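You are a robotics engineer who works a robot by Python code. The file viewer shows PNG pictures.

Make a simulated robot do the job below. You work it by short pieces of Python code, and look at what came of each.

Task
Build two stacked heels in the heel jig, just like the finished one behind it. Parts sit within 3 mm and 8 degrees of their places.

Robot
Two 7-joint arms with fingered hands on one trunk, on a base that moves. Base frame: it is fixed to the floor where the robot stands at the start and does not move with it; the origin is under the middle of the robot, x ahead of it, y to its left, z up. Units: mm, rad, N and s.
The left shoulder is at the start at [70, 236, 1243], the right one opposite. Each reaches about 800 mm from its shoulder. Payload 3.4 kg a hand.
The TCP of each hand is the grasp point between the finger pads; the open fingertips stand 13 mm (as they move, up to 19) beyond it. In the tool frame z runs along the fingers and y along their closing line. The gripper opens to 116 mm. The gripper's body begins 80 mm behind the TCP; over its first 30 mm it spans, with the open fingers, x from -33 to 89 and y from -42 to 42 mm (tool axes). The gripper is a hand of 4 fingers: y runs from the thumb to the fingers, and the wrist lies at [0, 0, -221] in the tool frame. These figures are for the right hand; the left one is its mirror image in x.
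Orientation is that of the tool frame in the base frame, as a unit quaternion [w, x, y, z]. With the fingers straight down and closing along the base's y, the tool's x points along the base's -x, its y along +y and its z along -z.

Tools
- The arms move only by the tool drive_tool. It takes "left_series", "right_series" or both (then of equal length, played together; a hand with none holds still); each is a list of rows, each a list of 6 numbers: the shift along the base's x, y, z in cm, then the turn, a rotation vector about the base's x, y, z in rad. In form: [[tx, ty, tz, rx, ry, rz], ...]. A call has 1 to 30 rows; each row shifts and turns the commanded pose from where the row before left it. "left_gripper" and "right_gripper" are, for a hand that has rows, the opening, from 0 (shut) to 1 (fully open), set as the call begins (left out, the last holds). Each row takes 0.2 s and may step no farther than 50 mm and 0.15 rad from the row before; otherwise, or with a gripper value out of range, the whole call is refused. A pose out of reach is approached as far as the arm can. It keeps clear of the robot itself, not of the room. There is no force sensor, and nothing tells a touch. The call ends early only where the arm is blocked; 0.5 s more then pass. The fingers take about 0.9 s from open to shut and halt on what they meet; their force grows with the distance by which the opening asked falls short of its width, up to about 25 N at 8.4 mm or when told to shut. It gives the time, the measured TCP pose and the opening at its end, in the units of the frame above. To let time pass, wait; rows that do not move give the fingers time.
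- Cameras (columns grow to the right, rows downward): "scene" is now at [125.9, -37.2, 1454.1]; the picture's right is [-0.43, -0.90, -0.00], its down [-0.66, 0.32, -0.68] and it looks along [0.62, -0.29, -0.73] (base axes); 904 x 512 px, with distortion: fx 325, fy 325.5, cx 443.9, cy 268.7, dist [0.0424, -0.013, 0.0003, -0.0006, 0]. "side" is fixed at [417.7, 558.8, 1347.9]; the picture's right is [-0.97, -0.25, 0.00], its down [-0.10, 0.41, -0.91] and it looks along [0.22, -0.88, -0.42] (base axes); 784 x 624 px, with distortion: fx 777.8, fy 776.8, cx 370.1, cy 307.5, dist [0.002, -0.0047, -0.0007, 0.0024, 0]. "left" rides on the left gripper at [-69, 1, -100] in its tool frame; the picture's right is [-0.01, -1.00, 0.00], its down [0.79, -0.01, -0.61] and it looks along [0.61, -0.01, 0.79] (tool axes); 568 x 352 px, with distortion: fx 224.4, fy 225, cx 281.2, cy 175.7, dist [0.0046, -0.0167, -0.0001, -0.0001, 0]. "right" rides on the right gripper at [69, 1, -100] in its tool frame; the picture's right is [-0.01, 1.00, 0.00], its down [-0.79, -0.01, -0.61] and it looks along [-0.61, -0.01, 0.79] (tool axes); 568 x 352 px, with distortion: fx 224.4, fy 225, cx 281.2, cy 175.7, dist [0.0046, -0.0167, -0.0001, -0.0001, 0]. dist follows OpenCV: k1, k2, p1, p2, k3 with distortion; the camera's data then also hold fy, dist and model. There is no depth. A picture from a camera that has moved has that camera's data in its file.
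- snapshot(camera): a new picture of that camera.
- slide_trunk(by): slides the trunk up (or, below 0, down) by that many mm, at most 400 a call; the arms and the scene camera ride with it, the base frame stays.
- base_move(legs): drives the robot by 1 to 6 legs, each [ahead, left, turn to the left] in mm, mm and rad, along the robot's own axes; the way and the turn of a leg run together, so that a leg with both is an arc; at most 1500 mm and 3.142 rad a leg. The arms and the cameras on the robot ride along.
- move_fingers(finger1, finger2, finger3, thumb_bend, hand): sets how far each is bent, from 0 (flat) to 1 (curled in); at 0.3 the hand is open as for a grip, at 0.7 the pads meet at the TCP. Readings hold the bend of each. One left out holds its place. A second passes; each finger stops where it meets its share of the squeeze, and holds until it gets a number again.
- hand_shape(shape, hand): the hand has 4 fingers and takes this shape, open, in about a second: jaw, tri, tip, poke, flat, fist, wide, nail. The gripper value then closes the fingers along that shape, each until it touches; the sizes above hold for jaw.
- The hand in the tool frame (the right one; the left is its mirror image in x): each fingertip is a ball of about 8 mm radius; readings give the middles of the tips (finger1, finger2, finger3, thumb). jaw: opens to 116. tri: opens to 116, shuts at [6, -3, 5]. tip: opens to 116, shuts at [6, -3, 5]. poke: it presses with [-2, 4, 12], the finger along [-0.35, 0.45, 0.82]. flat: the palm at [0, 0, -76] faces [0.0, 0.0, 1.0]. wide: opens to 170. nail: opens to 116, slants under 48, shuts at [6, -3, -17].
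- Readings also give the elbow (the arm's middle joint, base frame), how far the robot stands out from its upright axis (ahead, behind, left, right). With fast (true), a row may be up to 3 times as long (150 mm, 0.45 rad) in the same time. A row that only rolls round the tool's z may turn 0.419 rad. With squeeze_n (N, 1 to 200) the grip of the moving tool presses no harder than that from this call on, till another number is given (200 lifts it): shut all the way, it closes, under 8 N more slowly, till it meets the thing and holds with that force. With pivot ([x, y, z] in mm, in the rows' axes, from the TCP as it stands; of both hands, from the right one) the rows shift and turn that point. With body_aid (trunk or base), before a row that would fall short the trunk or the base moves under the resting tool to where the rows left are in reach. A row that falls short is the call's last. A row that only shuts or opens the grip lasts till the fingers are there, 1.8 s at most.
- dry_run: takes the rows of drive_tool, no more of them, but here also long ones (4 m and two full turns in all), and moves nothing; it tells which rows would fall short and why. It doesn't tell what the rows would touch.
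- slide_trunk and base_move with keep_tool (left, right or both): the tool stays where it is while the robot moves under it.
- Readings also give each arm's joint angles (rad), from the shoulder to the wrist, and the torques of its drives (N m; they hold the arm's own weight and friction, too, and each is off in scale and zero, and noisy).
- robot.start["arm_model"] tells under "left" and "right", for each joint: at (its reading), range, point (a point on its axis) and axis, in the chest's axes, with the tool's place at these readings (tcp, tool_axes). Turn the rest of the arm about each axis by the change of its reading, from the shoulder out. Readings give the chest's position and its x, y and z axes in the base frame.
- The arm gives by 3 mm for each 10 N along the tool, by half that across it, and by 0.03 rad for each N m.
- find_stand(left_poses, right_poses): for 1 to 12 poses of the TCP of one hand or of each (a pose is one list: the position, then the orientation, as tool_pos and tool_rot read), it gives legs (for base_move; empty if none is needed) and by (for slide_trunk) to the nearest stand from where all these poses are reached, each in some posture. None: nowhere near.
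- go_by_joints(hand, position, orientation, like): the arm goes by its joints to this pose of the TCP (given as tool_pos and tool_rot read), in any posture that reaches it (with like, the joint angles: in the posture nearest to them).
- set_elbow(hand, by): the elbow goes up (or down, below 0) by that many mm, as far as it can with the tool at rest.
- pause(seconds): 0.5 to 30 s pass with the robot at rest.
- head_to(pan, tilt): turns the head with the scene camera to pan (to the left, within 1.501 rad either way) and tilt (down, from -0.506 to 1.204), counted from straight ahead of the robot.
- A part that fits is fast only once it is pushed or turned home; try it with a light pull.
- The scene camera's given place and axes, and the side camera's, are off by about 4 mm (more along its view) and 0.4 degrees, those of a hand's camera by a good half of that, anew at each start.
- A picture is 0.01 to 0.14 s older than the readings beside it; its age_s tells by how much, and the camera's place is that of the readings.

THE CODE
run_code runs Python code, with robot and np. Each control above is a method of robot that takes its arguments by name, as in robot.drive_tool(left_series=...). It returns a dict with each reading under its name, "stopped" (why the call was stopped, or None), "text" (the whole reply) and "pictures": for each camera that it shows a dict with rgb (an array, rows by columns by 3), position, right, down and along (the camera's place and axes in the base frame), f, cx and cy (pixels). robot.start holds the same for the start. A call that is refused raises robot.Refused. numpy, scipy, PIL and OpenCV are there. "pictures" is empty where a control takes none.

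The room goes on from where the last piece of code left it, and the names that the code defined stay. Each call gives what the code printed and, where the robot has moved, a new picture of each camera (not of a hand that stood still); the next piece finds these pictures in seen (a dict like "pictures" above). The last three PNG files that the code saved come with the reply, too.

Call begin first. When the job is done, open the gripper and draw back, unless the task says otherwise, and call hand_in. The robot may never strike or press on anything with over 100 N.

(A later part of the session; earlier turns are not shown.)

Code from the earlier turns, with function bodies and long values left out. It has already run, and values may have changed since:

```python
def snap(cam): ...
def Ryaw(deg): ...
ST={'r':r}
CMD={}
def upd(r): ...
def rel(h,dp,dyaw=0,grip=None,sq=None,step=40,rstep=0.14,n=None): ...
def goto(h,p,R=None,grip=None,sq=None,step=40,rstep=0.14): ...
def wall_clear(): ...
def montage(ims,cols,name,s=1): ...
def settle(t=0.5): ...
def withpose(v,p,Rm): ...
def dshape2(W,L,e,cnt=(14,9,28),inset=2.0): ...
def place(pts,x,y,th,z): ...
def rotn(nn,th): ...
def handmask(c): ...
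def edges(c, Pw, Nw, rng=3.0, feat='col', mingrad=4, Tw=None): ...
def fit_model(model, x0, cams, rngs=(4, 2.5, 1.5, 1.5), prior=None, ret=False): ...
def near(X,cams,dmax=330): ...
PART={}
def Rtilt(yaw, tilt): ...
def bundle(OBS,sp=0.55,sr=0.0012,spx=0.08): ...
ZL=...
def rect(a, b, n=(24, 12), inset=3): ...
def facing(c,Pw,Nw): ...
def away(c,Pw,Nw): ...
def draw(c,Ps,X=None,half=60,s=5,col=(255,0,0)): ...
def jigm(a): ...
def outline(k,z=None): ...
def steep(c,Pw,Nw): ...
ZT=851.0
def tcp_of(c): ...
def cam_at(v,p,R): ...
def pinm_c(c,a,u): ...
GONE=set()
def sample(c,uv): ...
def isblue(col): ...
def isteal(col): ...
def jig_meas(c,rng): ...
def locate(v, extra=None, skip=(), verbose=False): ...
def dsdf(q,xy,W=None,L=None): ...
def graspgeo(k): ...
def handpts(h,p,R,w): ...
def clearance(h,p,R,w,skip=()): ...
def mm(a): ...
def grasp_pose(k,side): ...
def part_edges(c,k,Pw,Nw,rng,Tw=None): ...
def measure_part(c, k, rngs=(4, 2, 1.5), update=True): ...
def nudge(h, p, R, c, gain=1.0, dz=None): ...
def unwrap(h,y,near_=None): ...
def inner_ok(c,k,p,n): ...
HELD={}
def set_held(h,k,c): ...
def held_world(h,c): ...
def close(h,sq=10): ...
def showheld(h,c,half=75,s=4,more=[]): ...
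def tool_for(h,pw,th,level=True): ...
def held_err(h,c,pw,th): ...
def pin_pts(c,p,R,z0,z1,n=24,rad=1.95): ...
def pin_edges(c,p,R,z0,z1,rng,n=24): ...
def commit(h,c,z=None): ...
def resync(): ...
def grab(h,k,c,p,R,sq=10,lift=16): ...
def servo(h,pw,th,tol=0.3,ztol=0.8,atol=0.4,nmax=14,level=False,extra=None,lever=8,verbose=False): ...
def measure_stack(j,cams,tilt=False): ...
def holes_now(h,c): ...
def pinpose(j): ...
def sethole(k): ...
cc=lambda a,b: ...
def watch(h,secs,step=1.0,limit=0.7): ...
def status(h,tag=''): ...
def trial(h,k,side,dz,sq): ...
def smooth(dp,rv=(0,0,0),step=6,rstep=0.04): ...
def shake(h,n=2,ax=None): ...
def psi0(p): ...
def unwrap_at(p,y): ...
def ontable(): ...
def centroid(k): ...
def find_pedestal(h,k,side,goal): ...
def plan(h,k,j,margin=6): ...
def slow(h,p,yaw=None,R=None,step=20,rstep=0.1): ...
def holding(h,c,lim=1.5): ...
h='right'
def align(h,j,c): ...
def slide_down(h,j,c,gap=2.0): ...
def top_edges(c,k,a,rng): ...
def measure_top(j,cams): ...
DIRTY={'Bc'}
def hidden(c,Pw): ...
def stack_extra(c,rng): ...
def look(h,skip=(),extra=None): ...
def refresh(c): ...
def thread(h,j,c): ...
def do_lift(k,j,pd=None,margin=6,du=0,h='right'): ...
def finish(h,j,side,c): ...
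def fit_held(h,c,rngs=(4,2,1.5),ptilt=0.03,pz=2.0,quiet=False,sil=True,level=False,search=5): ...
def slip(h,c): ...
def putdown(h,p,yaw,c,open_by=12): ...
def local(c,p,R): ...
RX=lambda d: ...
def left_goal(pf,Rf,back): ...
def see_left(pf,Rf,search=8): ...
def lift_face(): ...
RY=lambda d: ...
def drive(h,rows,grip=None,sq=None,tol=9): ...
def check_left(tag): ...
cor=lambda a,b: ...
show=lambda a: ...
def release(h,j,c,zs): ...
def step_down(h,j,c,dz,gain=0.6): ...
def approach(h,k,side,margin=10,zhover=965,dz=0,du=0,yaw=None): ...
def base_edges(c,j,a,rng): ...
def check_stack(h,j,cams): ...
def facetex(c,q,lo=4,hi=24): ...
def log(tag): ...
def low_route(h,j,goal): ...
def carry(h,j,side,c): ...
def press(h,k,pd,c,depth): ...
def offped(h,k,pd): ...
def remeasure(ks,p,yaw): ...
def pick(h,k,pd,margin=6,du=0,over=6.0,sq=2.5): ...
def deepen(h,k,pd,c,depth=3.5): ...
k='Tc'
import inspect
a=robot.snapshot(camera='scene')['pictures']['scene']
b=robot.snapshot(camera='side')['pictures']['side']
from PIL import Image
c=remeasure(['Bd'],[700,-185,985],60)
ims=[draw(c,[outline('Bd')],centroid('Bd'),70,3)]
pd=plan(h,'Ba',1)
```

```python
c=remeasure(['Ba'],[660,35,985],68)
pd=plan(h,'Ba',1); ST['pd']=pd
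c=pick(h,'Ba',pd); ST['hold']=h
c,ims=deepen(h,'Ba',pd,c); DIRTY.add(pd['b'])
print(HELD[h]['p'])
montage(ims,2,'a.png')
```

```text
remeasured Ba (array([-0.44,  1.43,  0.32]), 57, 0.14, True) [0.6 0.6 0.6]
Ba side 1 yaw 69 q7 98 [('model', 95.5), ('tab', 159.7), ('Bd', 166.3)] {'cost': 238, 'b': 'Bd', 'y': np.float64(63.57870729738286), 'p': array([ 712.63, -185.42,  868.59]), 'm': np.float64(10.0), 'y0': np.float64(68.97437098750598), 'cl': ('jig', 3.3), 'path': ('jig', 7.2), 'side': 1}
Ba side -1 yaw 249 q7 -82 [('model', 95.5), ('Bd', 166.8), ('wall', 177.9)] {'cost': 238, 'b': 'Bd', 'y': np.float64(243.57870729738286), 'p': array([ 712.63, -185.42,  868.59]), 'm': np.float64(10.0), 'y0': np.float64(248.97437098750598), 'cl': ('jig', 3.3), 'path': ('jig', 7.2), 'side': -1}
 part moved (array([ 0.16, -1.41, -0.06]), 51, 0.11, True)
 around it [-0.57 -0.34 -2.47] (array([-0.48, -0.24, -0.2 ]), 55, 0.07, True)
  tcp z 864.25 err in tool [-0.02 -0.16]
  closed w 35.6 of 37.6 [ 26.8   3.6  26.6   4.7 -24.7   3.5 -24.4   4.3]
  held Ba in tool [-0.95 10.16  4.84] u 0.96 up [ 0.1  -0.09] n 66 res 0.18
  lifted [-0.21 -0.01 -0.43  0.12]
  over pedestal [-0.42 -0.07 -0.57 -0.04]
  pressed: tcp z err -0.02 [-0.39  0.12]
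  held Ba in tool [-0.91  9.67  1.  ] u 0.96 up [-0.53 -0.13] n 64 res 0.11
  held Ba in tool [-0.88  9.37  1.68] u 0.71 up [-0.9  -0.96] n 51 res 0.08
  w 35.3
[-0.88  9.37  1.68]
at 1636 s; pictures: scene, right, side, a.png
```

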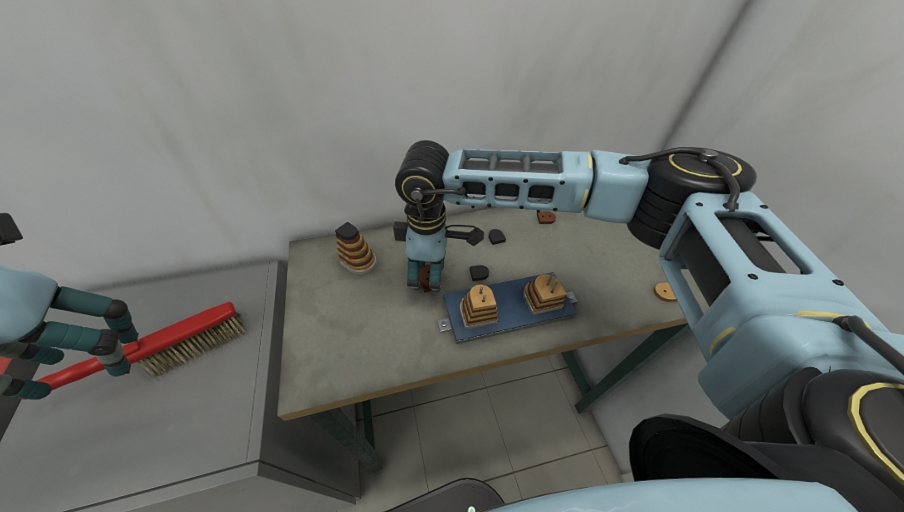

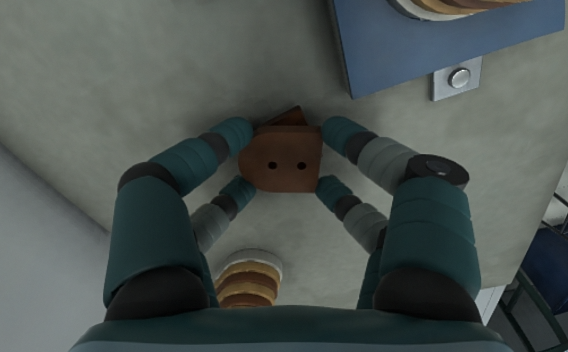

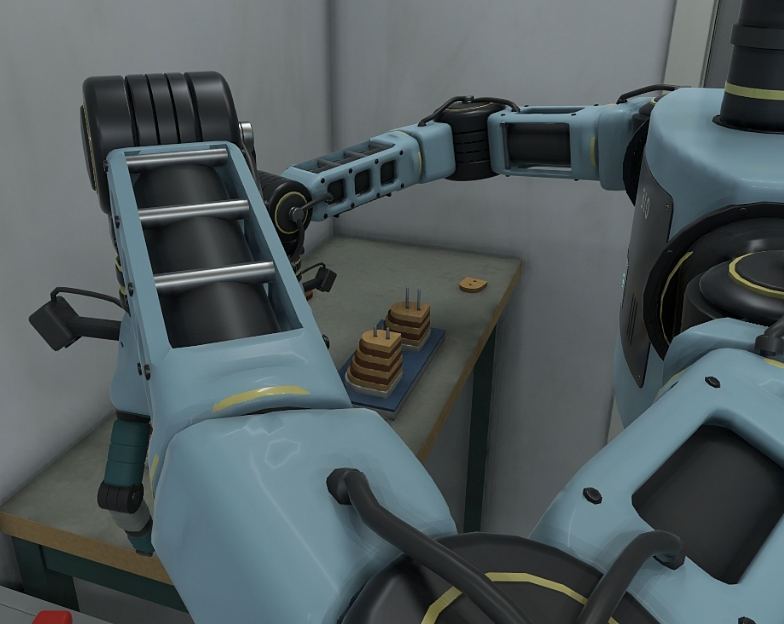

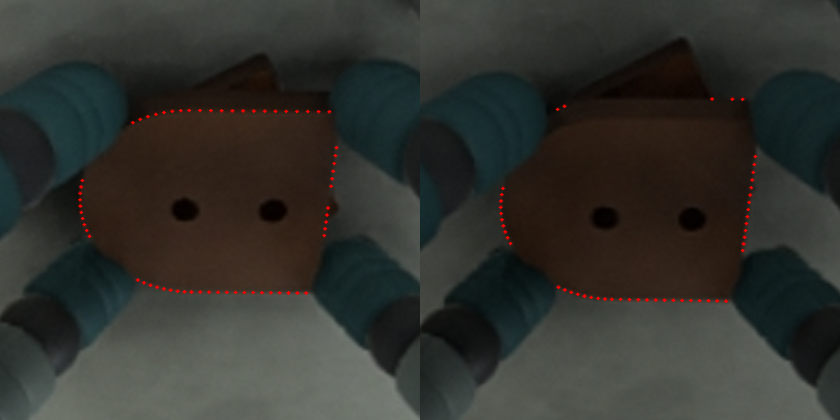

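```python
ims=finish(h,1,1,c)
montage(ims,3,'a.png')
```

```text
route [[711.0, -374.0]] [85.] 6.0
  up [-0.    0.06 -0.05  0.13]
  over pins [0.15 0.1  0.1  0.24]
  held Ba in tool [-1.06  9.45  1.83] u 0.37 up [-0.51 -0.91] n 59 res 0.08
   servo [1.01, 0.62, 0.4, 1.13, 0.37] [ 0.28 -0.25 -0.  ] 0.09 (0, [64, 76, 16, 21, 5]) [0.16 0.16 0.17] True
   z 950.6 went 4.3/4.5 xy 0.2 -0.6 slip 0.1 tilt 0.3
   z 947.1 went 3.5/4.0 xy 0.0 -0.2 slip 0.3 tilt 0.5
   z 942.1 went 4.9/5.0 xy 0.1 0.2 slip 0.2 tilt 0.2
   z 931.4 went 10.7/11.0 xy 0.7 0.2 slip -0.0 tilt 0.7
   z 924.6 went 6.9/6.7 xy 0.4 0.0 slip 0.2 tilt 0.2
  stack 1 base off seat [-0.6  -1.11] -0.69 deg moved [ 0.03 -0.1 ] tilt [0. 0.] n [(0, 70), (0, 40), (0, 42)] res 0.43
  top Ba off pins [-0.51  0.48] -0.1 deg z err -0.40 n [56, 67, 39] res 0.14
DONE [['W1', 'Td', 'Be', 'Te', 'Bb', 'Ta', 'Bc', 'Tc'], ['W2', 'Tg', 'Bg', 'Tf', 'Bh', 'Tb', 'Ba']] dz -0.40
at 1669 s; pictures: scene, right, side, a.png
```

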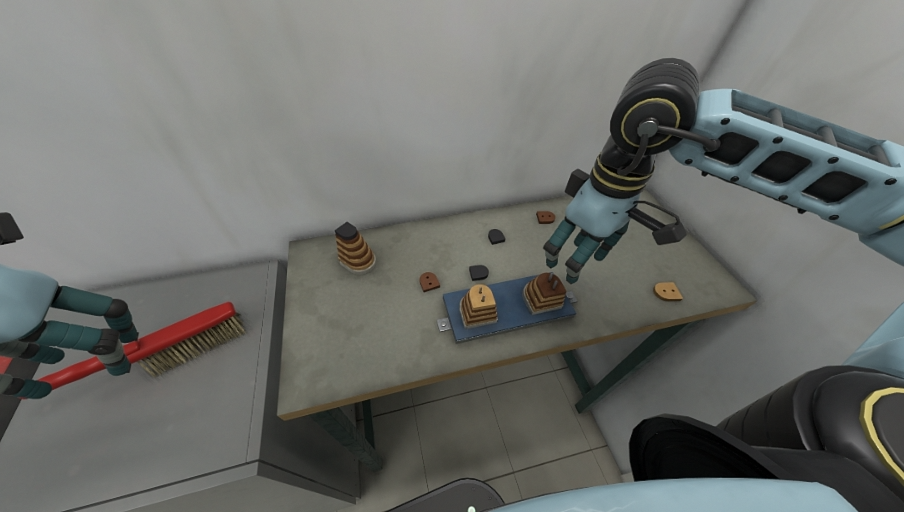

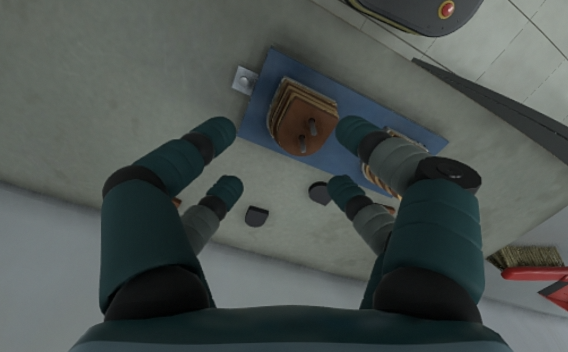

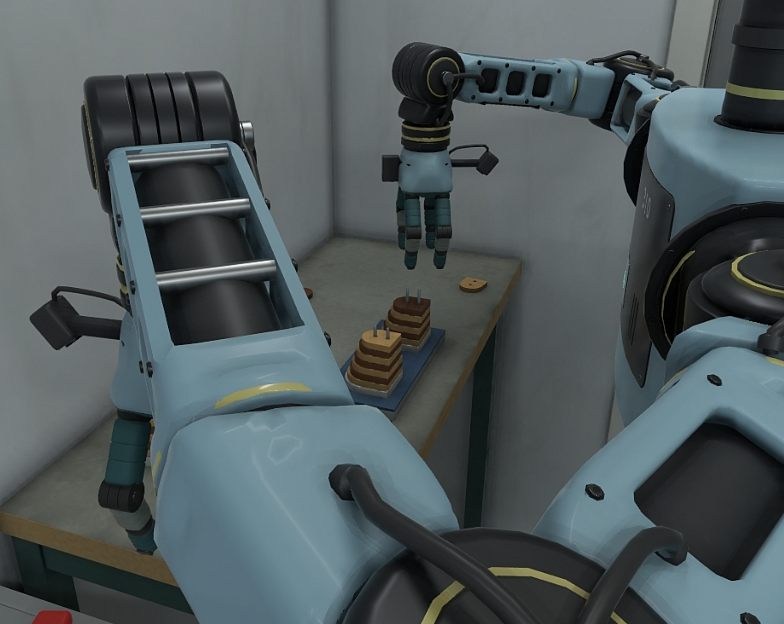

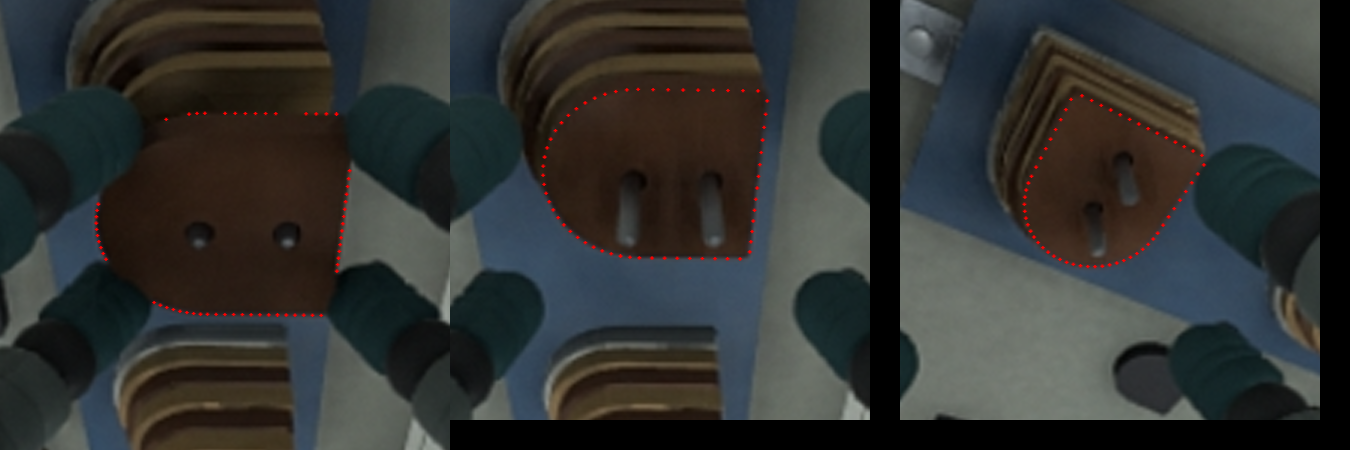

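```python
src=inspect.getsource(find_pedestal).replace('>260','>PLIM')
PLIM=380
import linecache
def redefine(src,name):
    fn='<redef_%s_%d>'%(name,np.random.randint(1e9)); linecache.cache[fn]=(len(src),None,src.splitlines(True),fn); exec(compile(src,fn,'exec'),globals())
redefine(src,'find_pedestal')
pd=plan(h,'Th',1); print(pd)
for side in (1,-1):
    p,y,w=grasp_pose('Th',side); print(side,p,y,w,psi0(p),unwrap_at(p,y))
```

```text
Th side 1 yaw 162 q7 -76 [('tab', 123.2), ('jig', 134.9), ('W2', 153.5)] {'cost': 355, 'b': 'K1', 'y': np.float64(136.731662365964), 'p': array([ 778.69, -360.48,  869.34]), 'm': np.float64(10.3), 'y0': np.float64(162.25215914476502), 'cl': ('wall', 4.1), 'path': ('wall', 4.1), 'side': 1}
Th side -1 yaw -18 q7 104 [('tab', 123.2), ('jig', 134.9), ('W2', 153.5)] {'cost': 366, 'b': 'K1', 'y': np.float64(-18.268337634035987), 'p': array([ 778.06, -362.38,  869.34]), 'm': np.float64(9.2), 'y0': np.float64(-17.747840855234998), 'cl': ('wall', 17.3), 'path': ('K1', 6.9), 'side': -1}
{'cost': 355, 'b': 'K1', 'y': np.float64(136.731662365964), 'p': array([ 778.69, -360.48,  869.34]), 'm': np.float64(10.3), 'y0': np.float64(162.25215914476502), 'cl': ('wall', 4.1), 'path': ('wall', 4.1), 'side': 1}
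1 [ 540.13 -601.89  864.  ] 162.25215914476502 33.957312913246824 86.34354447257188 162.25215914476502
-1 [ 540.13 -601.89  864.  ] -17.747840855234998 33.957312913246824 86.34354447257188 -17.747840855234998
at 1669 s; pictures: none, as the robot has not moved
```

```python
src=inspect.getsource(find_pedestal).replace("if cl[0][1]<2.5: continue","if cl[0][1]<2.5 or dict(cl).get('wall',99)<12: continue")
redefine(src,'find_pedestal')
goto(h,[*CMD[h][0][:2],990])
c=remeasure(['Th'],[540,-595,985],162)
print(ST['r']['right_elbow'],wall_clear())
pd=plan(h,'Th',1); print(pd)
montage([draw(c,[outline('Th')],centroid('Th'),70,3)],1,'a.png')
```

```text
remeasured Th (array([-0.1 , -0.95,  0.16]), 84, 0.12, True) [0.3  0.6  0.37]
[232.6, -556.0, 1175.0] 80.12080000000003
Th side 1 yaw 162 q7 -76 [('tab', 124.2), ('jig', 135.8), ('W2', 154.4)] {'cost': 359, 'b': 'K1', 'y': np.float64(126.69499487379615), 'p': array([ 778.69, -360.48,  869.34]), 'm': np.float64(10.2), 'y0': np.float64(162.41143555983257), 'cl': ('wall', 13.5), 'path': ('K1', 6.9), 'side': 1}
Th side -1 yaw -18 q7 104 [('tab', 124.2), ('jig', 135.8), ('W2', 154.4)] {'cost': 367, 'b': 'K1', 'y': np.float64(-18.305005126203852), 'p': array([ 778.06, -362.38,  869.34]), 'm': np.float64(9.2), 'y0': np.float64(-17.588564440167445), 'cl': ('wall', 17.3), 'path': ('K1', 6.9), 'side': -1}
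{'cost': 359, 'b': 'K1', 'y': np.float64(126.69499487379615), 'p': array([ 778.69, -360.48,  869.34]), 'm': np.float64(10.2), 'y0': np.float64(162.41143555983257), 'cl': ('wall', 13.5), 'path': ('K1', 6.9), 'side': 1}
at 1674 s; pictures: scene, right, side, a.png
```

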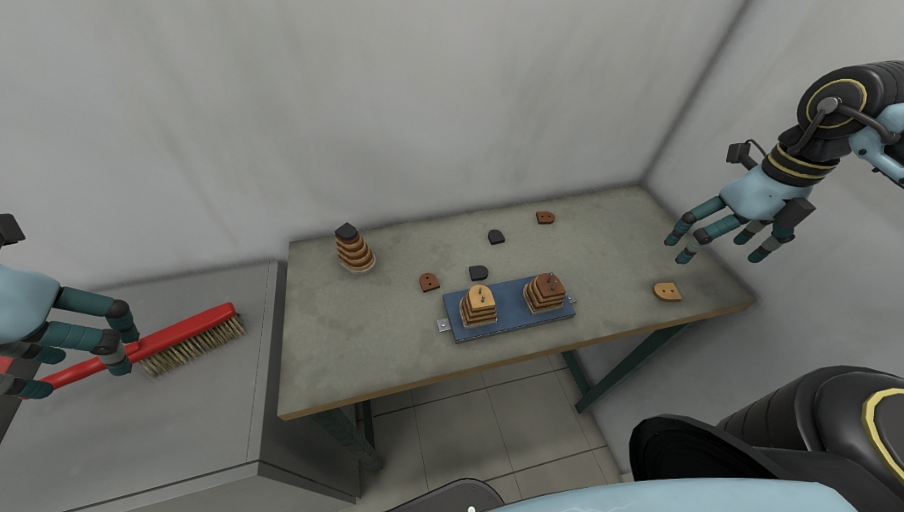

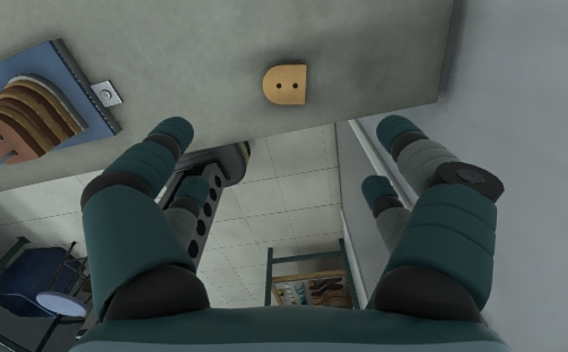

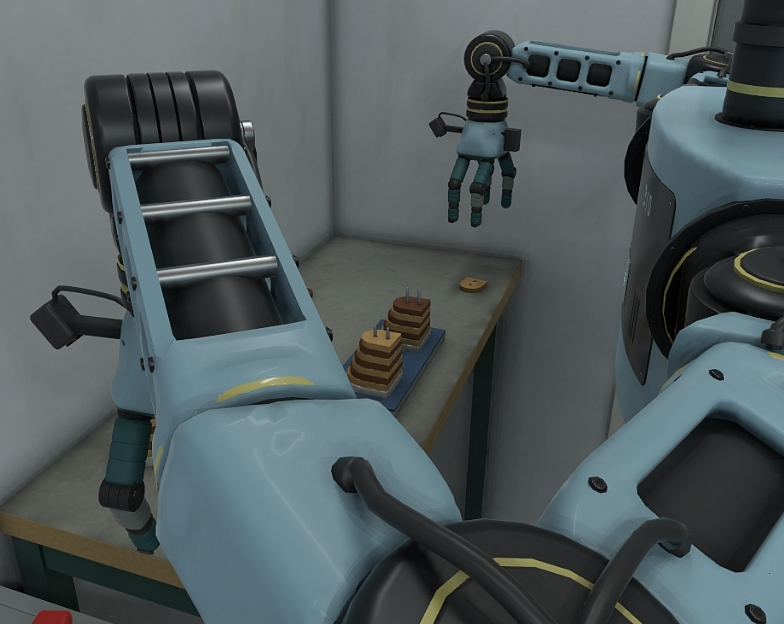

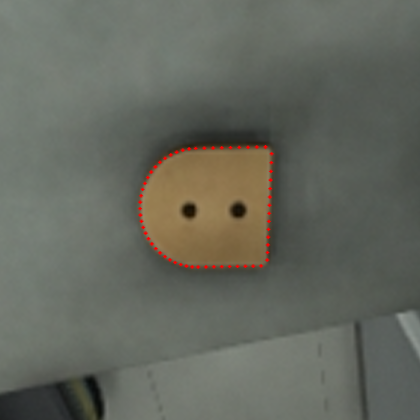

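```python
ST['pd']=pd
c=pick(h,'Th',pd); ST['hold']=h
montage([showheld(h,ST['c1'],70,3),showheld(h,c,70,3)],2,'a.png')
```

```text
part moved (array([ 0.09,  1.71, -0.43]), 81, 0.08, True)
 part moved (array([ 0.21, -1.25,  0.13]), 76, 0.09, True)
 around it [-0.27  1.97 -3.07] (array([-0.34, -1.25,  0.06]), 84, 0.12, True)
  tcp z 864.63 err in tool [0.17 0.21]
  closed w 31.6 of 34.0 [ 23.3   4.5  23.    4.3 -23.2   4.3 -22.3   3.8]
  held Th in tool [0.34 7.43 4.97] u -1.43 up [-0.06  0.09] n 70 res 0.08
  lifted [-0.09 -0.16 -0.25 -0.24]
at 1687 s; pictures: scene, right, side, a.png
```

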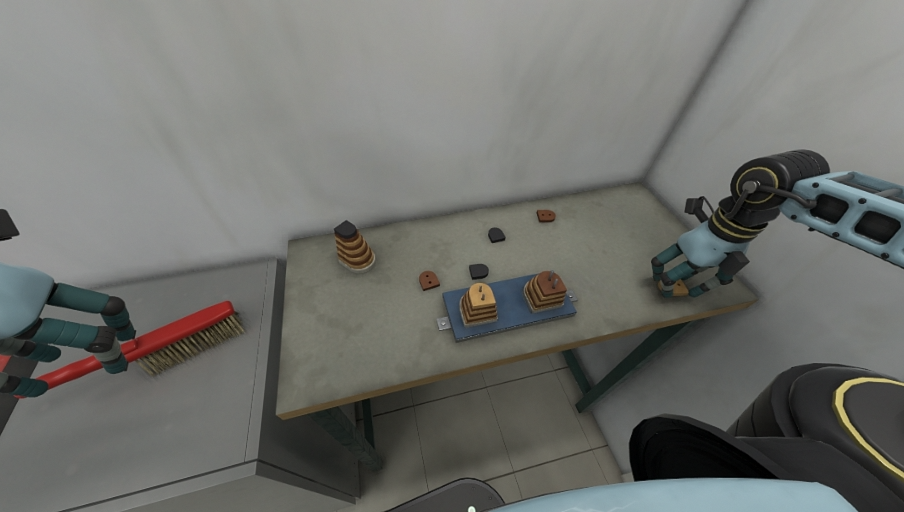

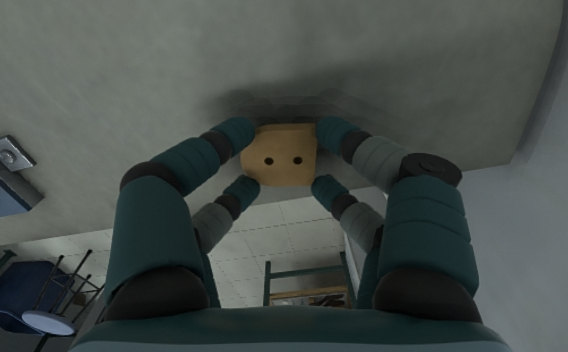

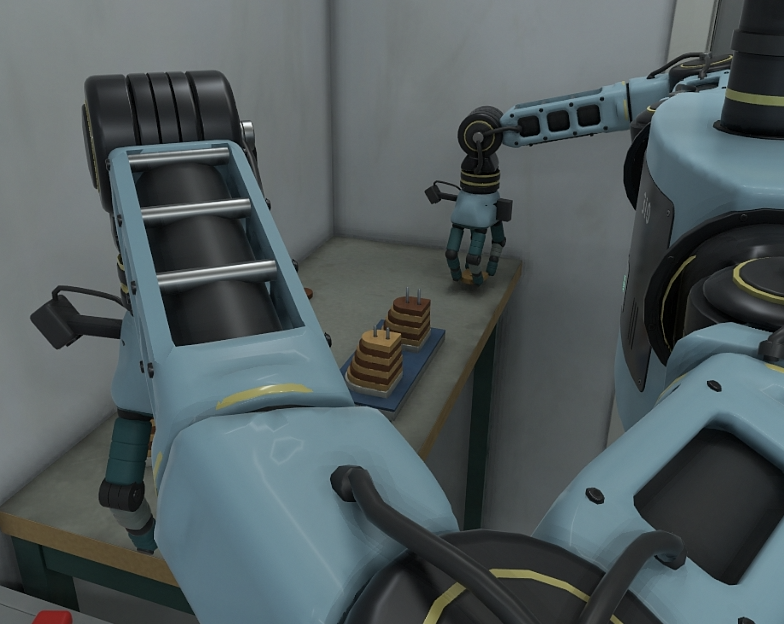

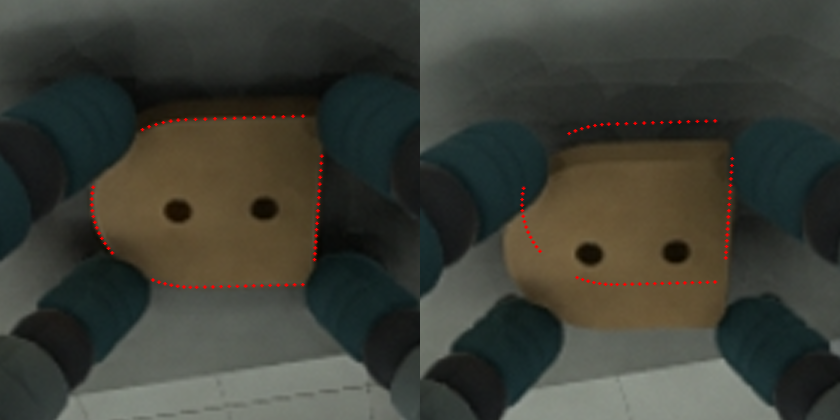

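```python
c,ims=deepen(h,'Th',pd,c); DIRTY.add(pd['b'])
print(HELD[h]['p'])
montage(ims,2,'a.png')
```

```text
over pedestal [-0.4  -0.61 -0.4  -0.68]
  pressed: tcp z err 0.28 [-0.3  -0.19]
  held Th in tool [0.84 7.45 2.18] u -1.54 up [-0.   -0.36] n 67 res 0.14
  held Th in tool [0.89 6.96 3.09] u -2.02 up [-0.72 -1.38] n 65 res 0.09
  w 31.1
  pressed: tcp z err -0.4 [-0.98  0.15]
  held Th in tool [1.08 7.6  0.74] u -2.01 up [-0.04  0.11] n 65 res 0.11
  held Th in tool [1.04 7.   1.85] u -2.11 up [-0.25  0.12] n 66 res 0.12
  w 31.6
[1.04 7.   1.85]
at 1709 s; pictures: scene, right, side, a.png
```

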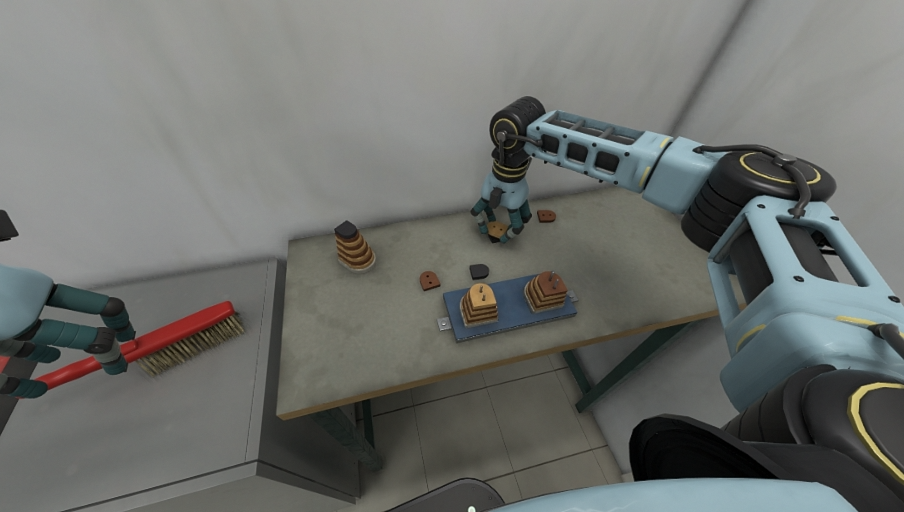

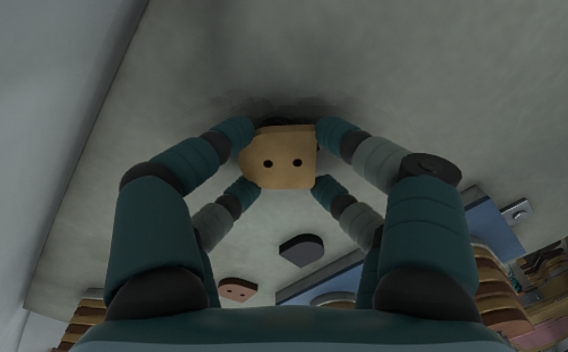

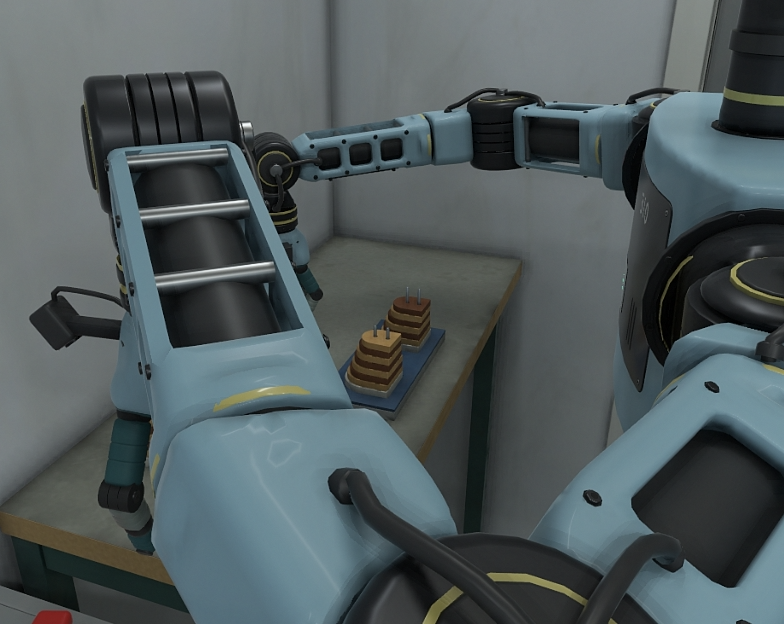

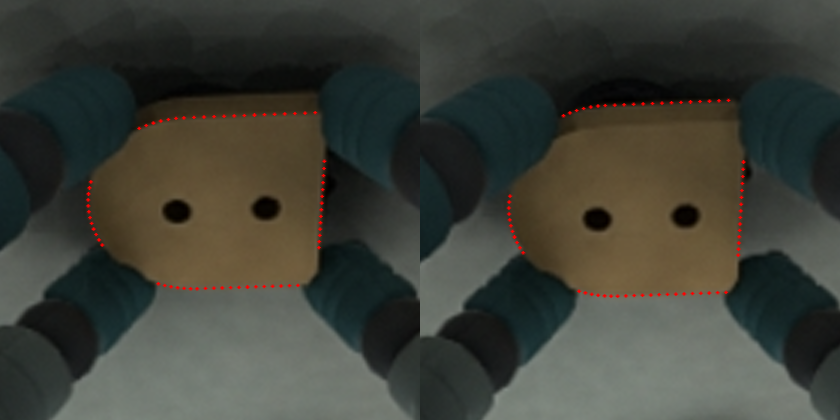

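```python
W2_before=dict(PART['W2'])
ims=finish(h,1,1,c)
print(W2_before,PART['W2'])
montage(ims,3,'a.png')
```

```text
route [[711.0, -374.0]] [81.] 5.9
Traceback (most recent call last):
  File "code87", line 2, in <module>
    ims=finish(h,1,1,c)
  File "code47", line 41, in finish
    c=carry(h,j,side,c); c,ok=align(h,j,c); holding(h,c,1.0); assert ok
  File "code67", line 22, in carry
    slow(h,[*CMD[h][0][:2],974],step=15); c=look(h); print('  up',holding(h,c))
                                                                  ~~~~~~~^^^^^
  File "code42", line 47, in holding
    if d is None or np.abs(d).max()>lim: raise RuntimeError('grip changed %s'%d)
                                         ^^^^^^^^^^^^^^^^^^^^^^^^^^^^^^^^^^^^^^^
RuntimeError: grip changed [[ 0.84 -2.78]
 [ 0.82 -0.82]]
at 1715 s; pictures: scene, right, side
```

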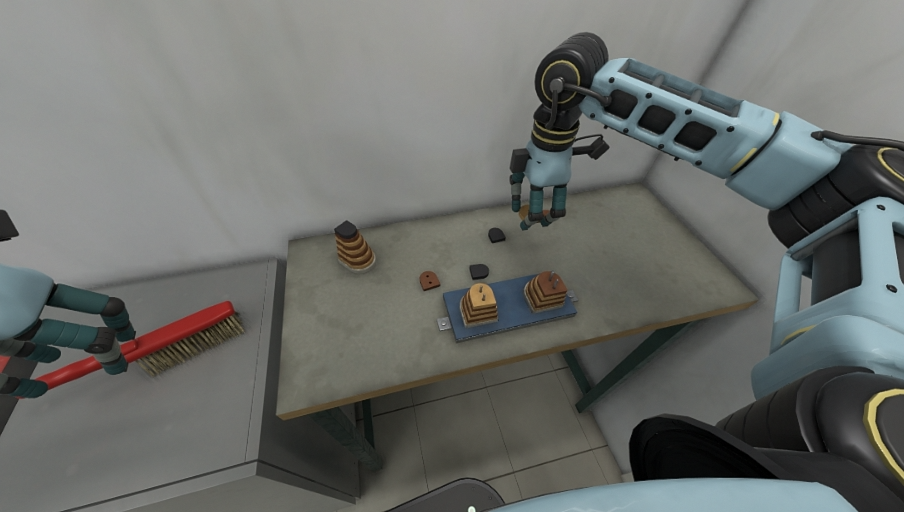

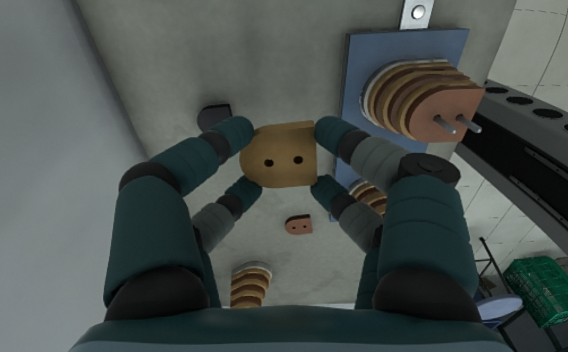

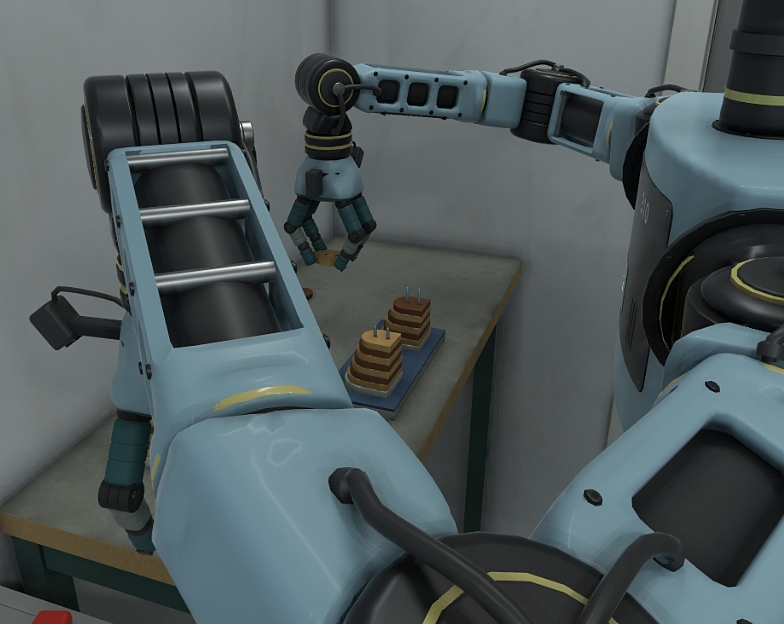

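```python
c=look(h); Hs=dict(HELD[h]); fit_held(h,c); print(ST['r'][h+'_gripper_width'],np.array(ST['r'][h+'_fingertips']))
montage([showheld(h,c,70,6)],1,'a.png')
```

```text
held Th in tool [2.59 7.33 2.31] u -6.58 up [-0.2   0.35] n 66 res 0.09
30.8 [[ 19.   22.3   5.2]
 [-18.5  22.9   3.7]
 [-19.8 -22.5   3.7]
 [ 18.9 -23.4   3.8]]
at 1716 s; pictures: scene, side, a.png
```

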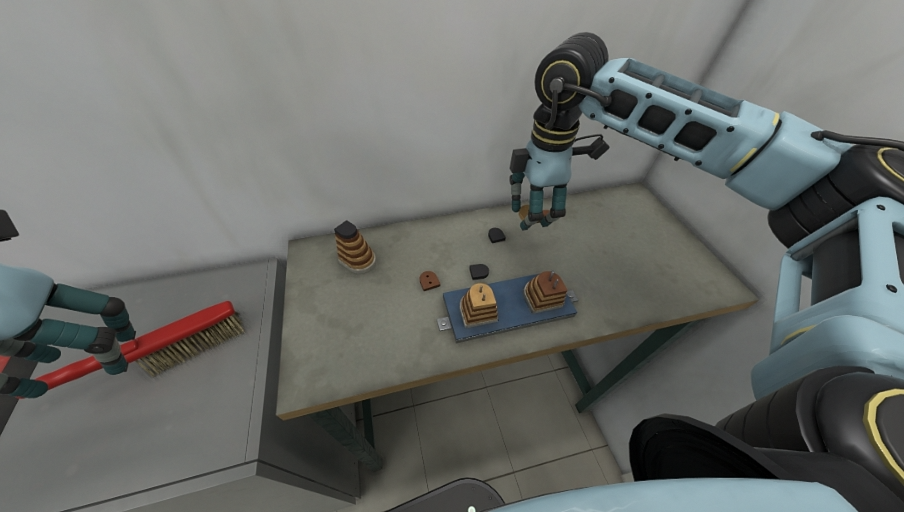

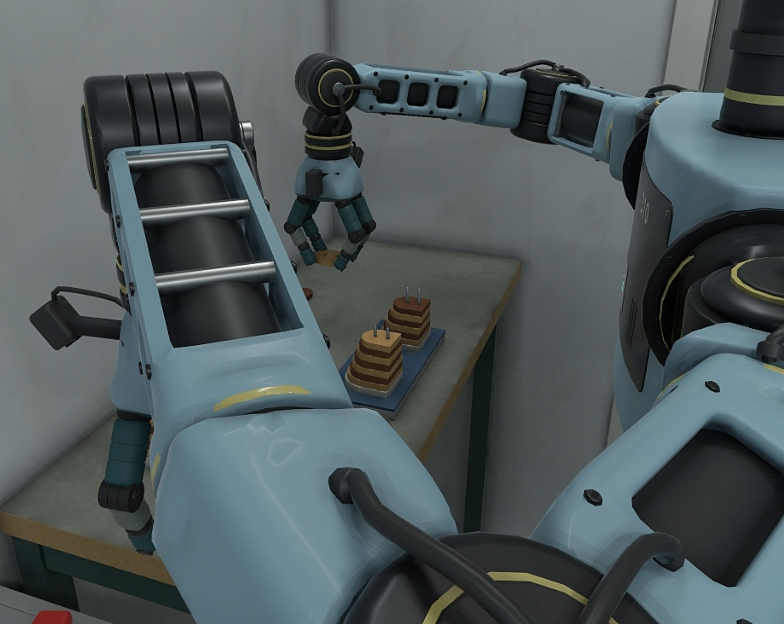

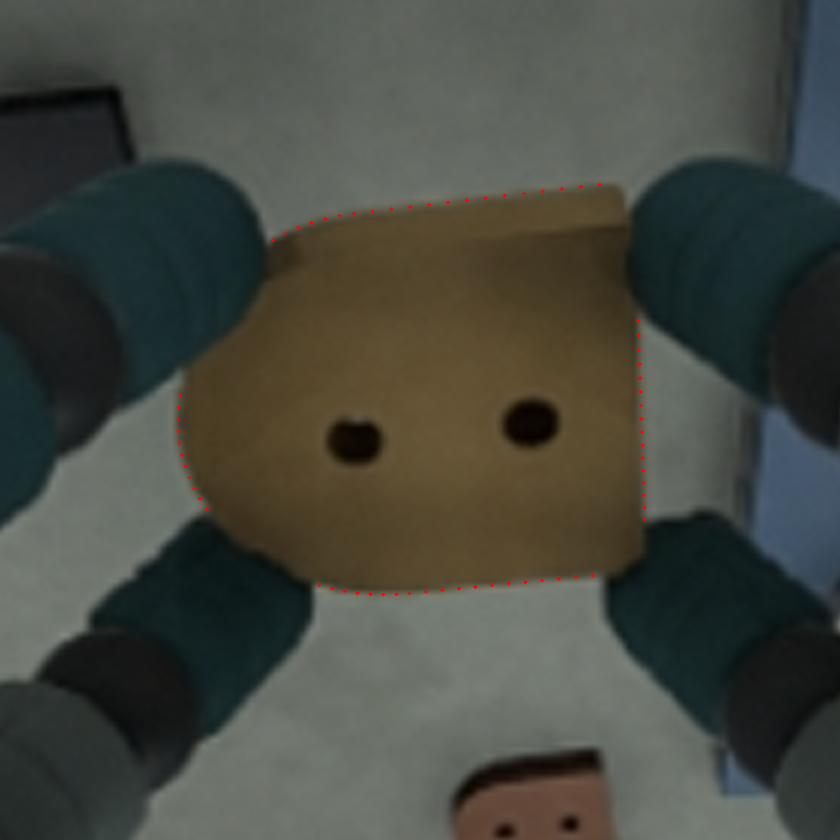

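```python
p=CMD[h][0].copy(); off=CMD[h][0]-tcp_of(c)[0]
print(clearance(h,[p[0],p[1],ZT+13],Ryaw(ST['yaw_right']),45,skip=('Th',)),off)
slow(h,[p[0],p[1],ZT+13+4+off[2]],step=20); c=look(h); fit_held(h,c)
pt=tcp_of(c)[0]; print(pt)
rel(h,[0,0,ZT+12.8-pt[2]]); c=look(h); fit_held(h,c); commit(h,c,ZL)
drive(h,[[0]*6]*3,grip=(ST['r'][h+'_gripper_width']+14)/116,sq=6); ST['hold']=None; GONE.discard('Th')
rel(h,[0,0,35],step=10); c=look(h,skip=('Th',)); print(measure_part(c,'Th')); sethole('Th'); print(PART['Th'])
montage([draw(c,[outline('Th')],centroid('Th'),70,4)],1,'a.png')
```

```text
[('K1', 7.1), ('jig', 11.9), ('Bg', 19.4)] [ 3.8   0.31 -1.41]
  held Th in tool [2.82 7.28 1.78] u -6.24 up [0.05 0.3 ] n 53 res 0.09
[ 707.57 -374.08  867.17]
  held Th in tool [2.8  7.24 1.98] u -6.39 up [-0.18  0.06] n 56 res 0.11
(array([-1.4 , -0.75,  1.53]), 84, 0.12, True)
{'x': np.float64(699.992002809923), 'y': np.float64(-376.7954976223074), 'th': np.float64(-0.01517591008925448), 'W': 37, 'L': 42, 'e': 10, 'z': np.float64(858.8876279666908)}
at 1724 s; pictures: scene, right, side, a.png
```

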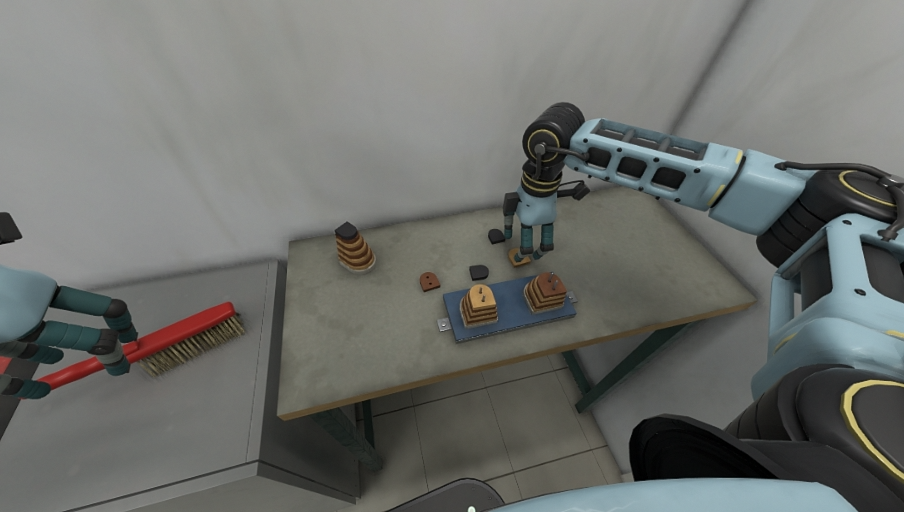

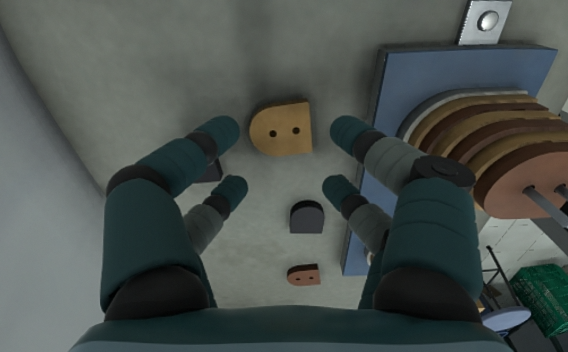

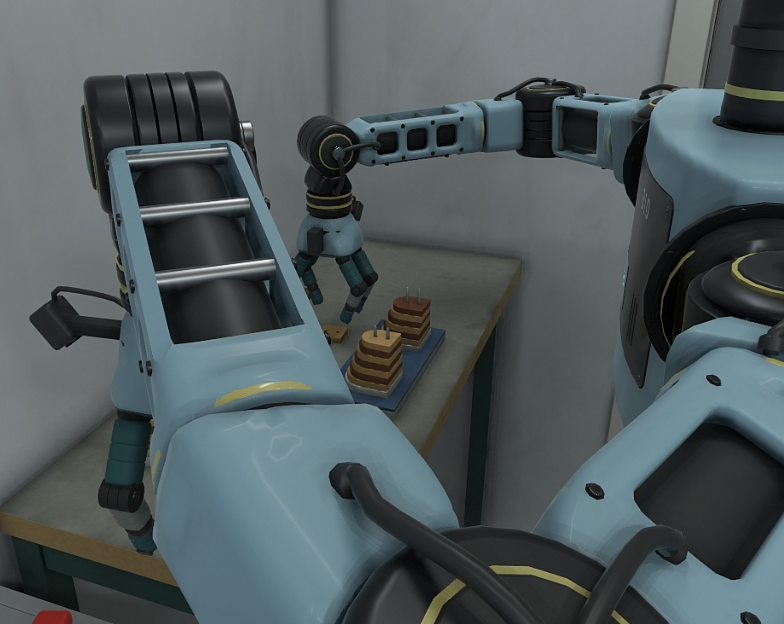

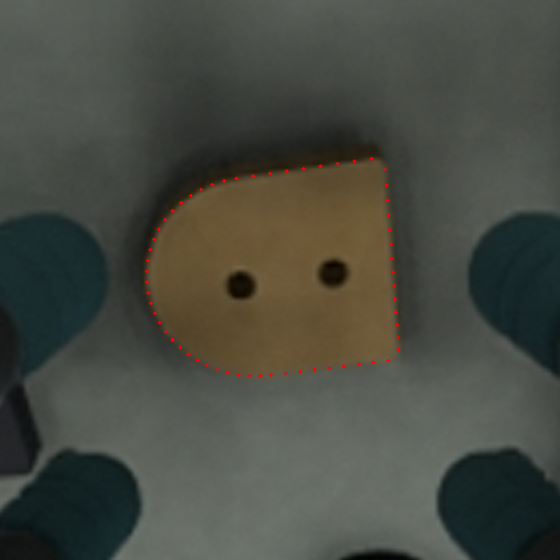

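```python
import linecache,re
keys=[k for k in linecache.cache if re.match(r'code\d+',k)]
print(len(keys))
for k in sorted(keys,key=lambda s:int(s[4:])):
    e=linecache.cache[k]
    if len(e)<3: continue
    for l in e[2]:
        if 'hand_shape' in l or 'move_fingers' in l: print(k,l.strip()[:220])
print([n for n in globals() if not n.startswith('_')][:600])
```

```text
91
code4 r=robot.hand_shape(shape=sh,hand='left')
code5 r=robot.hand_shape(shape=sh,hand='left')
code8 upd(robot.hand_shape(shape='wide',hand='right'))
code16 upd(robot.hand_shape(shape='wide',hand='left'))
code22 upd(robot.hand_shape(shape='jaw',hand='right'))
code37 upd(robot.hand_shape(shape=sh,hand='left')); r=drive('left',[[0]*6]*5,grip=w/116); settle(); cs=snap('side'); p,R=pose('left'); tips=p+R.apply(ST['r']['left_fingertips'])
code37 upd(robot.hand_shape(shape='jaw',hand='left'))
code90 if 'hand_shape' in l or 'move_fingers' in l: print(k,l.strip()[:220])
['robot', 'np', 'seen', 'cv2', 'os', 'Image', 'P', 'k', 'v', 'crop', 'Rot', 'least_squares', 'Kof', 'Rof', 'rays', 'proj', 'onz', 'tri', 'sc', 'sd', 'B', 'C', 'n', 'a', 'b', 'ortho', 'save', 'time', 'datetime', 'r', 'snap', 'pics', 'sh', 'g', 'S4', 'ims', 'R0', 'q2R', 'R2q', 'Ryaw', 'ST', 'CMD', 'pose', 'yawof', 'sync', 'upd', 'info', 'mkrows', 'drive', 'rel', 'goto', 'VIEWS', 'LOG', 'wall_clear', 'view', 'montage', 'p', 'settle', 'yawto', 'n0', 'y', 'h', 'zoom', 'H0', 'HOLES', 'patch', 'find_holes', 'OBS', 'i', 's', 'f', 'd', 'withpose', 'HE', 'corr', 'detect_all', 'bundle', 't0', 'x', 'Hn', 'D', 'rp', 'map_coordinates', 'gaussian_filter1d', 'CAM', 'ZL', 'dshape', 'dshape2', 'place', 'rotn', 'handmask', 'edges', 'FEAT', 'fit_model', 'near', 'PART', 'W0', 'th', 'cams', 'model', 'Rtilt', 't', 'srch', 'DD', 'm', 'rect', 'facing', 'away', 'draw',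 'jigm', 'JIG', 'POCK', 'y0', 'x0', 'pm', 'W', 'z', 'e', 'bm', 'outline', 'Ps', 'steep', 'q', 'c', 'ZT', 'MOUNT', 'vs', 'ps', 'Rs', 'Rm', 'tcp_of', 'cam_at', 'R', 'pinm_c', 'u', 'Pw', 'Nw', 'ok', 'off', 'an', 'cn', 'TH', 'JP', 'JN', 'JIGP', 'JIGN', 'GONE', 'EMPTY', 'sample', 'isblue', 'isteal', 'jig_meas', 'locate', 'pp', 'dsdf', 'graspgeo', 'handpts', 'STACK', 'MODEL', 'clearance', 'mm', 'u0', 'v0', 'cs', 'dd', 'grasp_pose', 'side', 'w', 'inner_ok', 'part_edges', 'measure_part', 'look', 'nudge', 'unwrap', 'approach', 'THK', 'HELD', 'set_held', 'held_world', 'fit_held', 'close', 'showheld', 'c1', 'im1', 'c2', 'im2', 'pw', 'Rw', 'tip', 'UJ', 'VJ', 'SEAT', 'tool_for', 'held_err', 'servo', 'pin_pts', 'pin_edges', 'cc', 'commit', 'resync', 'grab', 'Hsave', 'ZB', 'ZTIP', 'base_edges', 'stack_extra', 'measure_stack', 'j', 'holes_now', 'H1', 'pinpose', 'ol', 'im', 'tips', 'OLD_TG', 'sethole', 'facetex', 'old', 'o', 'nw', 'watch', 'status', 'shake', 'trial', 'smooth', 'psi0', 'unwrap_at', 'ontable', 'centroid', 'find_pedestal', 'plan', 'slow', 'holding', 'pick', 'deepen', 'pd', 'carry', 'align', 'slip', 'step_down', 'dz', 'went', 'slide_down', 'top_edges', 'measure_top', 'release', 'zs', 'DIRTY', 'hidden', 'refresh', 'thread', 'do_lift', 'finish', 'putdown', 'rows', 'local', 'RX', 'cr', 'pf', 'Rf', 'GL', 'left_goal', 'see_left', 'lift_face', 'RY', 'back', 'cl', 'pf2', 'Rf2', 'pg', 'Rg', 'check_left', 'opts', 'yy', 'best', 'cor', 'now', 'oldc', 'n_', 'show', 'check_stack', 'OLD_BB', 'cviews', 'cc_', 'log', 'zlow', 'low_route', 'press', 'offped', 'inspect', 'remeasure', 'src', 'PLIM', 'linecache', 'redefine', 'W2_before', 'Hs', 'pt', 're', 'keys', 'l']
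at 1724 s; pictures: none, as the robot has not moved
```

```python
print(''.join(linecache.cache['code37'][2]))
np.set_printoptions(precision=1,suppress=True,linewidth=200)
ims=[]
for sh in ('tri','tip','nail'):
    upd(robot.hand_shape(shape=sh,hand='left'))
    for w in (60,46,38,30,20):
        r=drive('left',[[0]*6]*4,grip=w/116); r=settle()
        print(sh,w,r['left_gripper_width'],np.array(r['left_fingertips']).tolist())
        if w in (46,30): ims.append(snap('left')['rgb'])
montage(ims,2,'a.png')
np.set_printoptions(precision=2,suppress=True,linewidth=200)
```

```text
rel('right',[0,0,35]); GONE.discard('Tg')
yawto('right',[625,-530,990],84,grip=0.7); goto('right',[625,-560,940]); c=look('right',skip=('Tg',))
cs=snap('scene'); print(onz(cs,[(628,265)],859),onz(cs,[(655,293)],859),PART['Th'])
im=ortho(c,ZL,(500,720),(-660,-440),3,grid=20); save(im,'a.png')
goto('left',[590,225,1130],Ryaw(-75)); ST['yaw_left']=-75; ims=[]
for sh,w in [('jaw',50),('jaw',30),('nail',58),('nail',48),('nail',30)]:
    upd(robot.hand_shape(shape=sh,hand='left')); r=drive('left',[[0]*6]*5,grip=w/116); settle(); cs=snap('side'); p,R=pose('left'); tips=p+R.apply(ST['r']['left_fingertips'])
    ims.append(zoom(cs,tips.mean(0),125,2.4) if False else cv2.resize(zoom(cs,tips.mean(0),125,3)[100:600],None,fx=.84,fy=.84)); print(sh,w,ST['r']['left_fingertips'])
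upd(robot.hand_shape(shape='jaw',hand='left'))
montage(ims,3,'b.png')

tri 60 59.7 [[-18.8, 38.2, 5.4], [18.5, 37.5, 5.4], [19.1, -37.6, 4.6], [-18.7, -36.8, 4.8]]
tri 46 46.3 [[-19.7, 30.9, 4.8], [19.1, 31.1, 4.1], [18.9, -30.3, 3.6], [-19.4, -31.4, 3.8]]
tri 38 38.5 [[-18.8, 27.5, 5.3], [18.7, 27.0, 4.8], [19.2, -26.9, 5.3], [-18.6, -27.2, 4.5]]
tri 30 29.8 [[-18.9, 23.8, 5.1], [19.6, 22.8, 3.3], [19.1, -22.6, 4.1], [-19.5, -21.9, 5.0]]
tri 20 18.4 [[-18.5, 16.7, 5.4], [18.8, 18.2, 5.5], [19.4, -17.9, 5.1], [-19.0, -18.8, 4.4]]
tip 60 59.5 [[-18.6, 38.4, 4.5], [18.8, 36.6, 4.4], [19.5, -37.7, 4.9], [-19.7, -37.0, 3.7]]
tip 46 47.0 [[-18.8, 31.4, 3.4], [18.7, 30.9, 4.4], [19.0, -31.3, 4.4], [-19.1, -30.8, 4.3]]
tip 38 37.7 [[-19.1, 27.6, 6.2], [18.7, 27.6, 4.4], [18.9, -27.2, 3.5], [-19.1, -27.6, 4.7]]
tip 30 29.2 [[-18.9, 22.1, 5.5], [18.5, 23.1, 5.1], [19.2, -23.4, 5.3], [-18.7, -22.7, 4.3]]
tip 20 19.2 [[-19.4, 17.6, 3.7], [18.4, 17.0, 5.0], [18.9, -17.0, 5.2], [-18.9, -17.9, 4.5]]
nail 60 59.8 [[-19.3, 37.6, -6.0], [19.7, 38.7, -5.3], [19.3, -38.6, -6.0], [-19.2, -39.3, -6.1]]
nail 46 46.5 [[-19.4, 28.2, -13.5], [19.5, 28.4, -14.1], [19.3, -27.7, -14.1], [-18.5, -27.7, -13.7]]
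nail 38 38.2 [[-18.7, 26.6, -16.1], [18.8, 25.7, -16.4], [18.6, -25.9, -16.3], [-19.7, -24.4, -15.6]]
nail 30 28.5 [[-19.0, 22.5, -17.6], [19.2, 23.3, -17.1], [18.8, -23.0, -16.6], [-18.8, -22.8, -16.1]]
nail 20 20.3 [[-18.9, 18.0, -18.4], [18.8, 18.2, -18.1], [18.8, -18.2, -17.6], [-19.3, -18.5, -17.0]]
at 1758 s; pictures: scene, left, side, a.png
```

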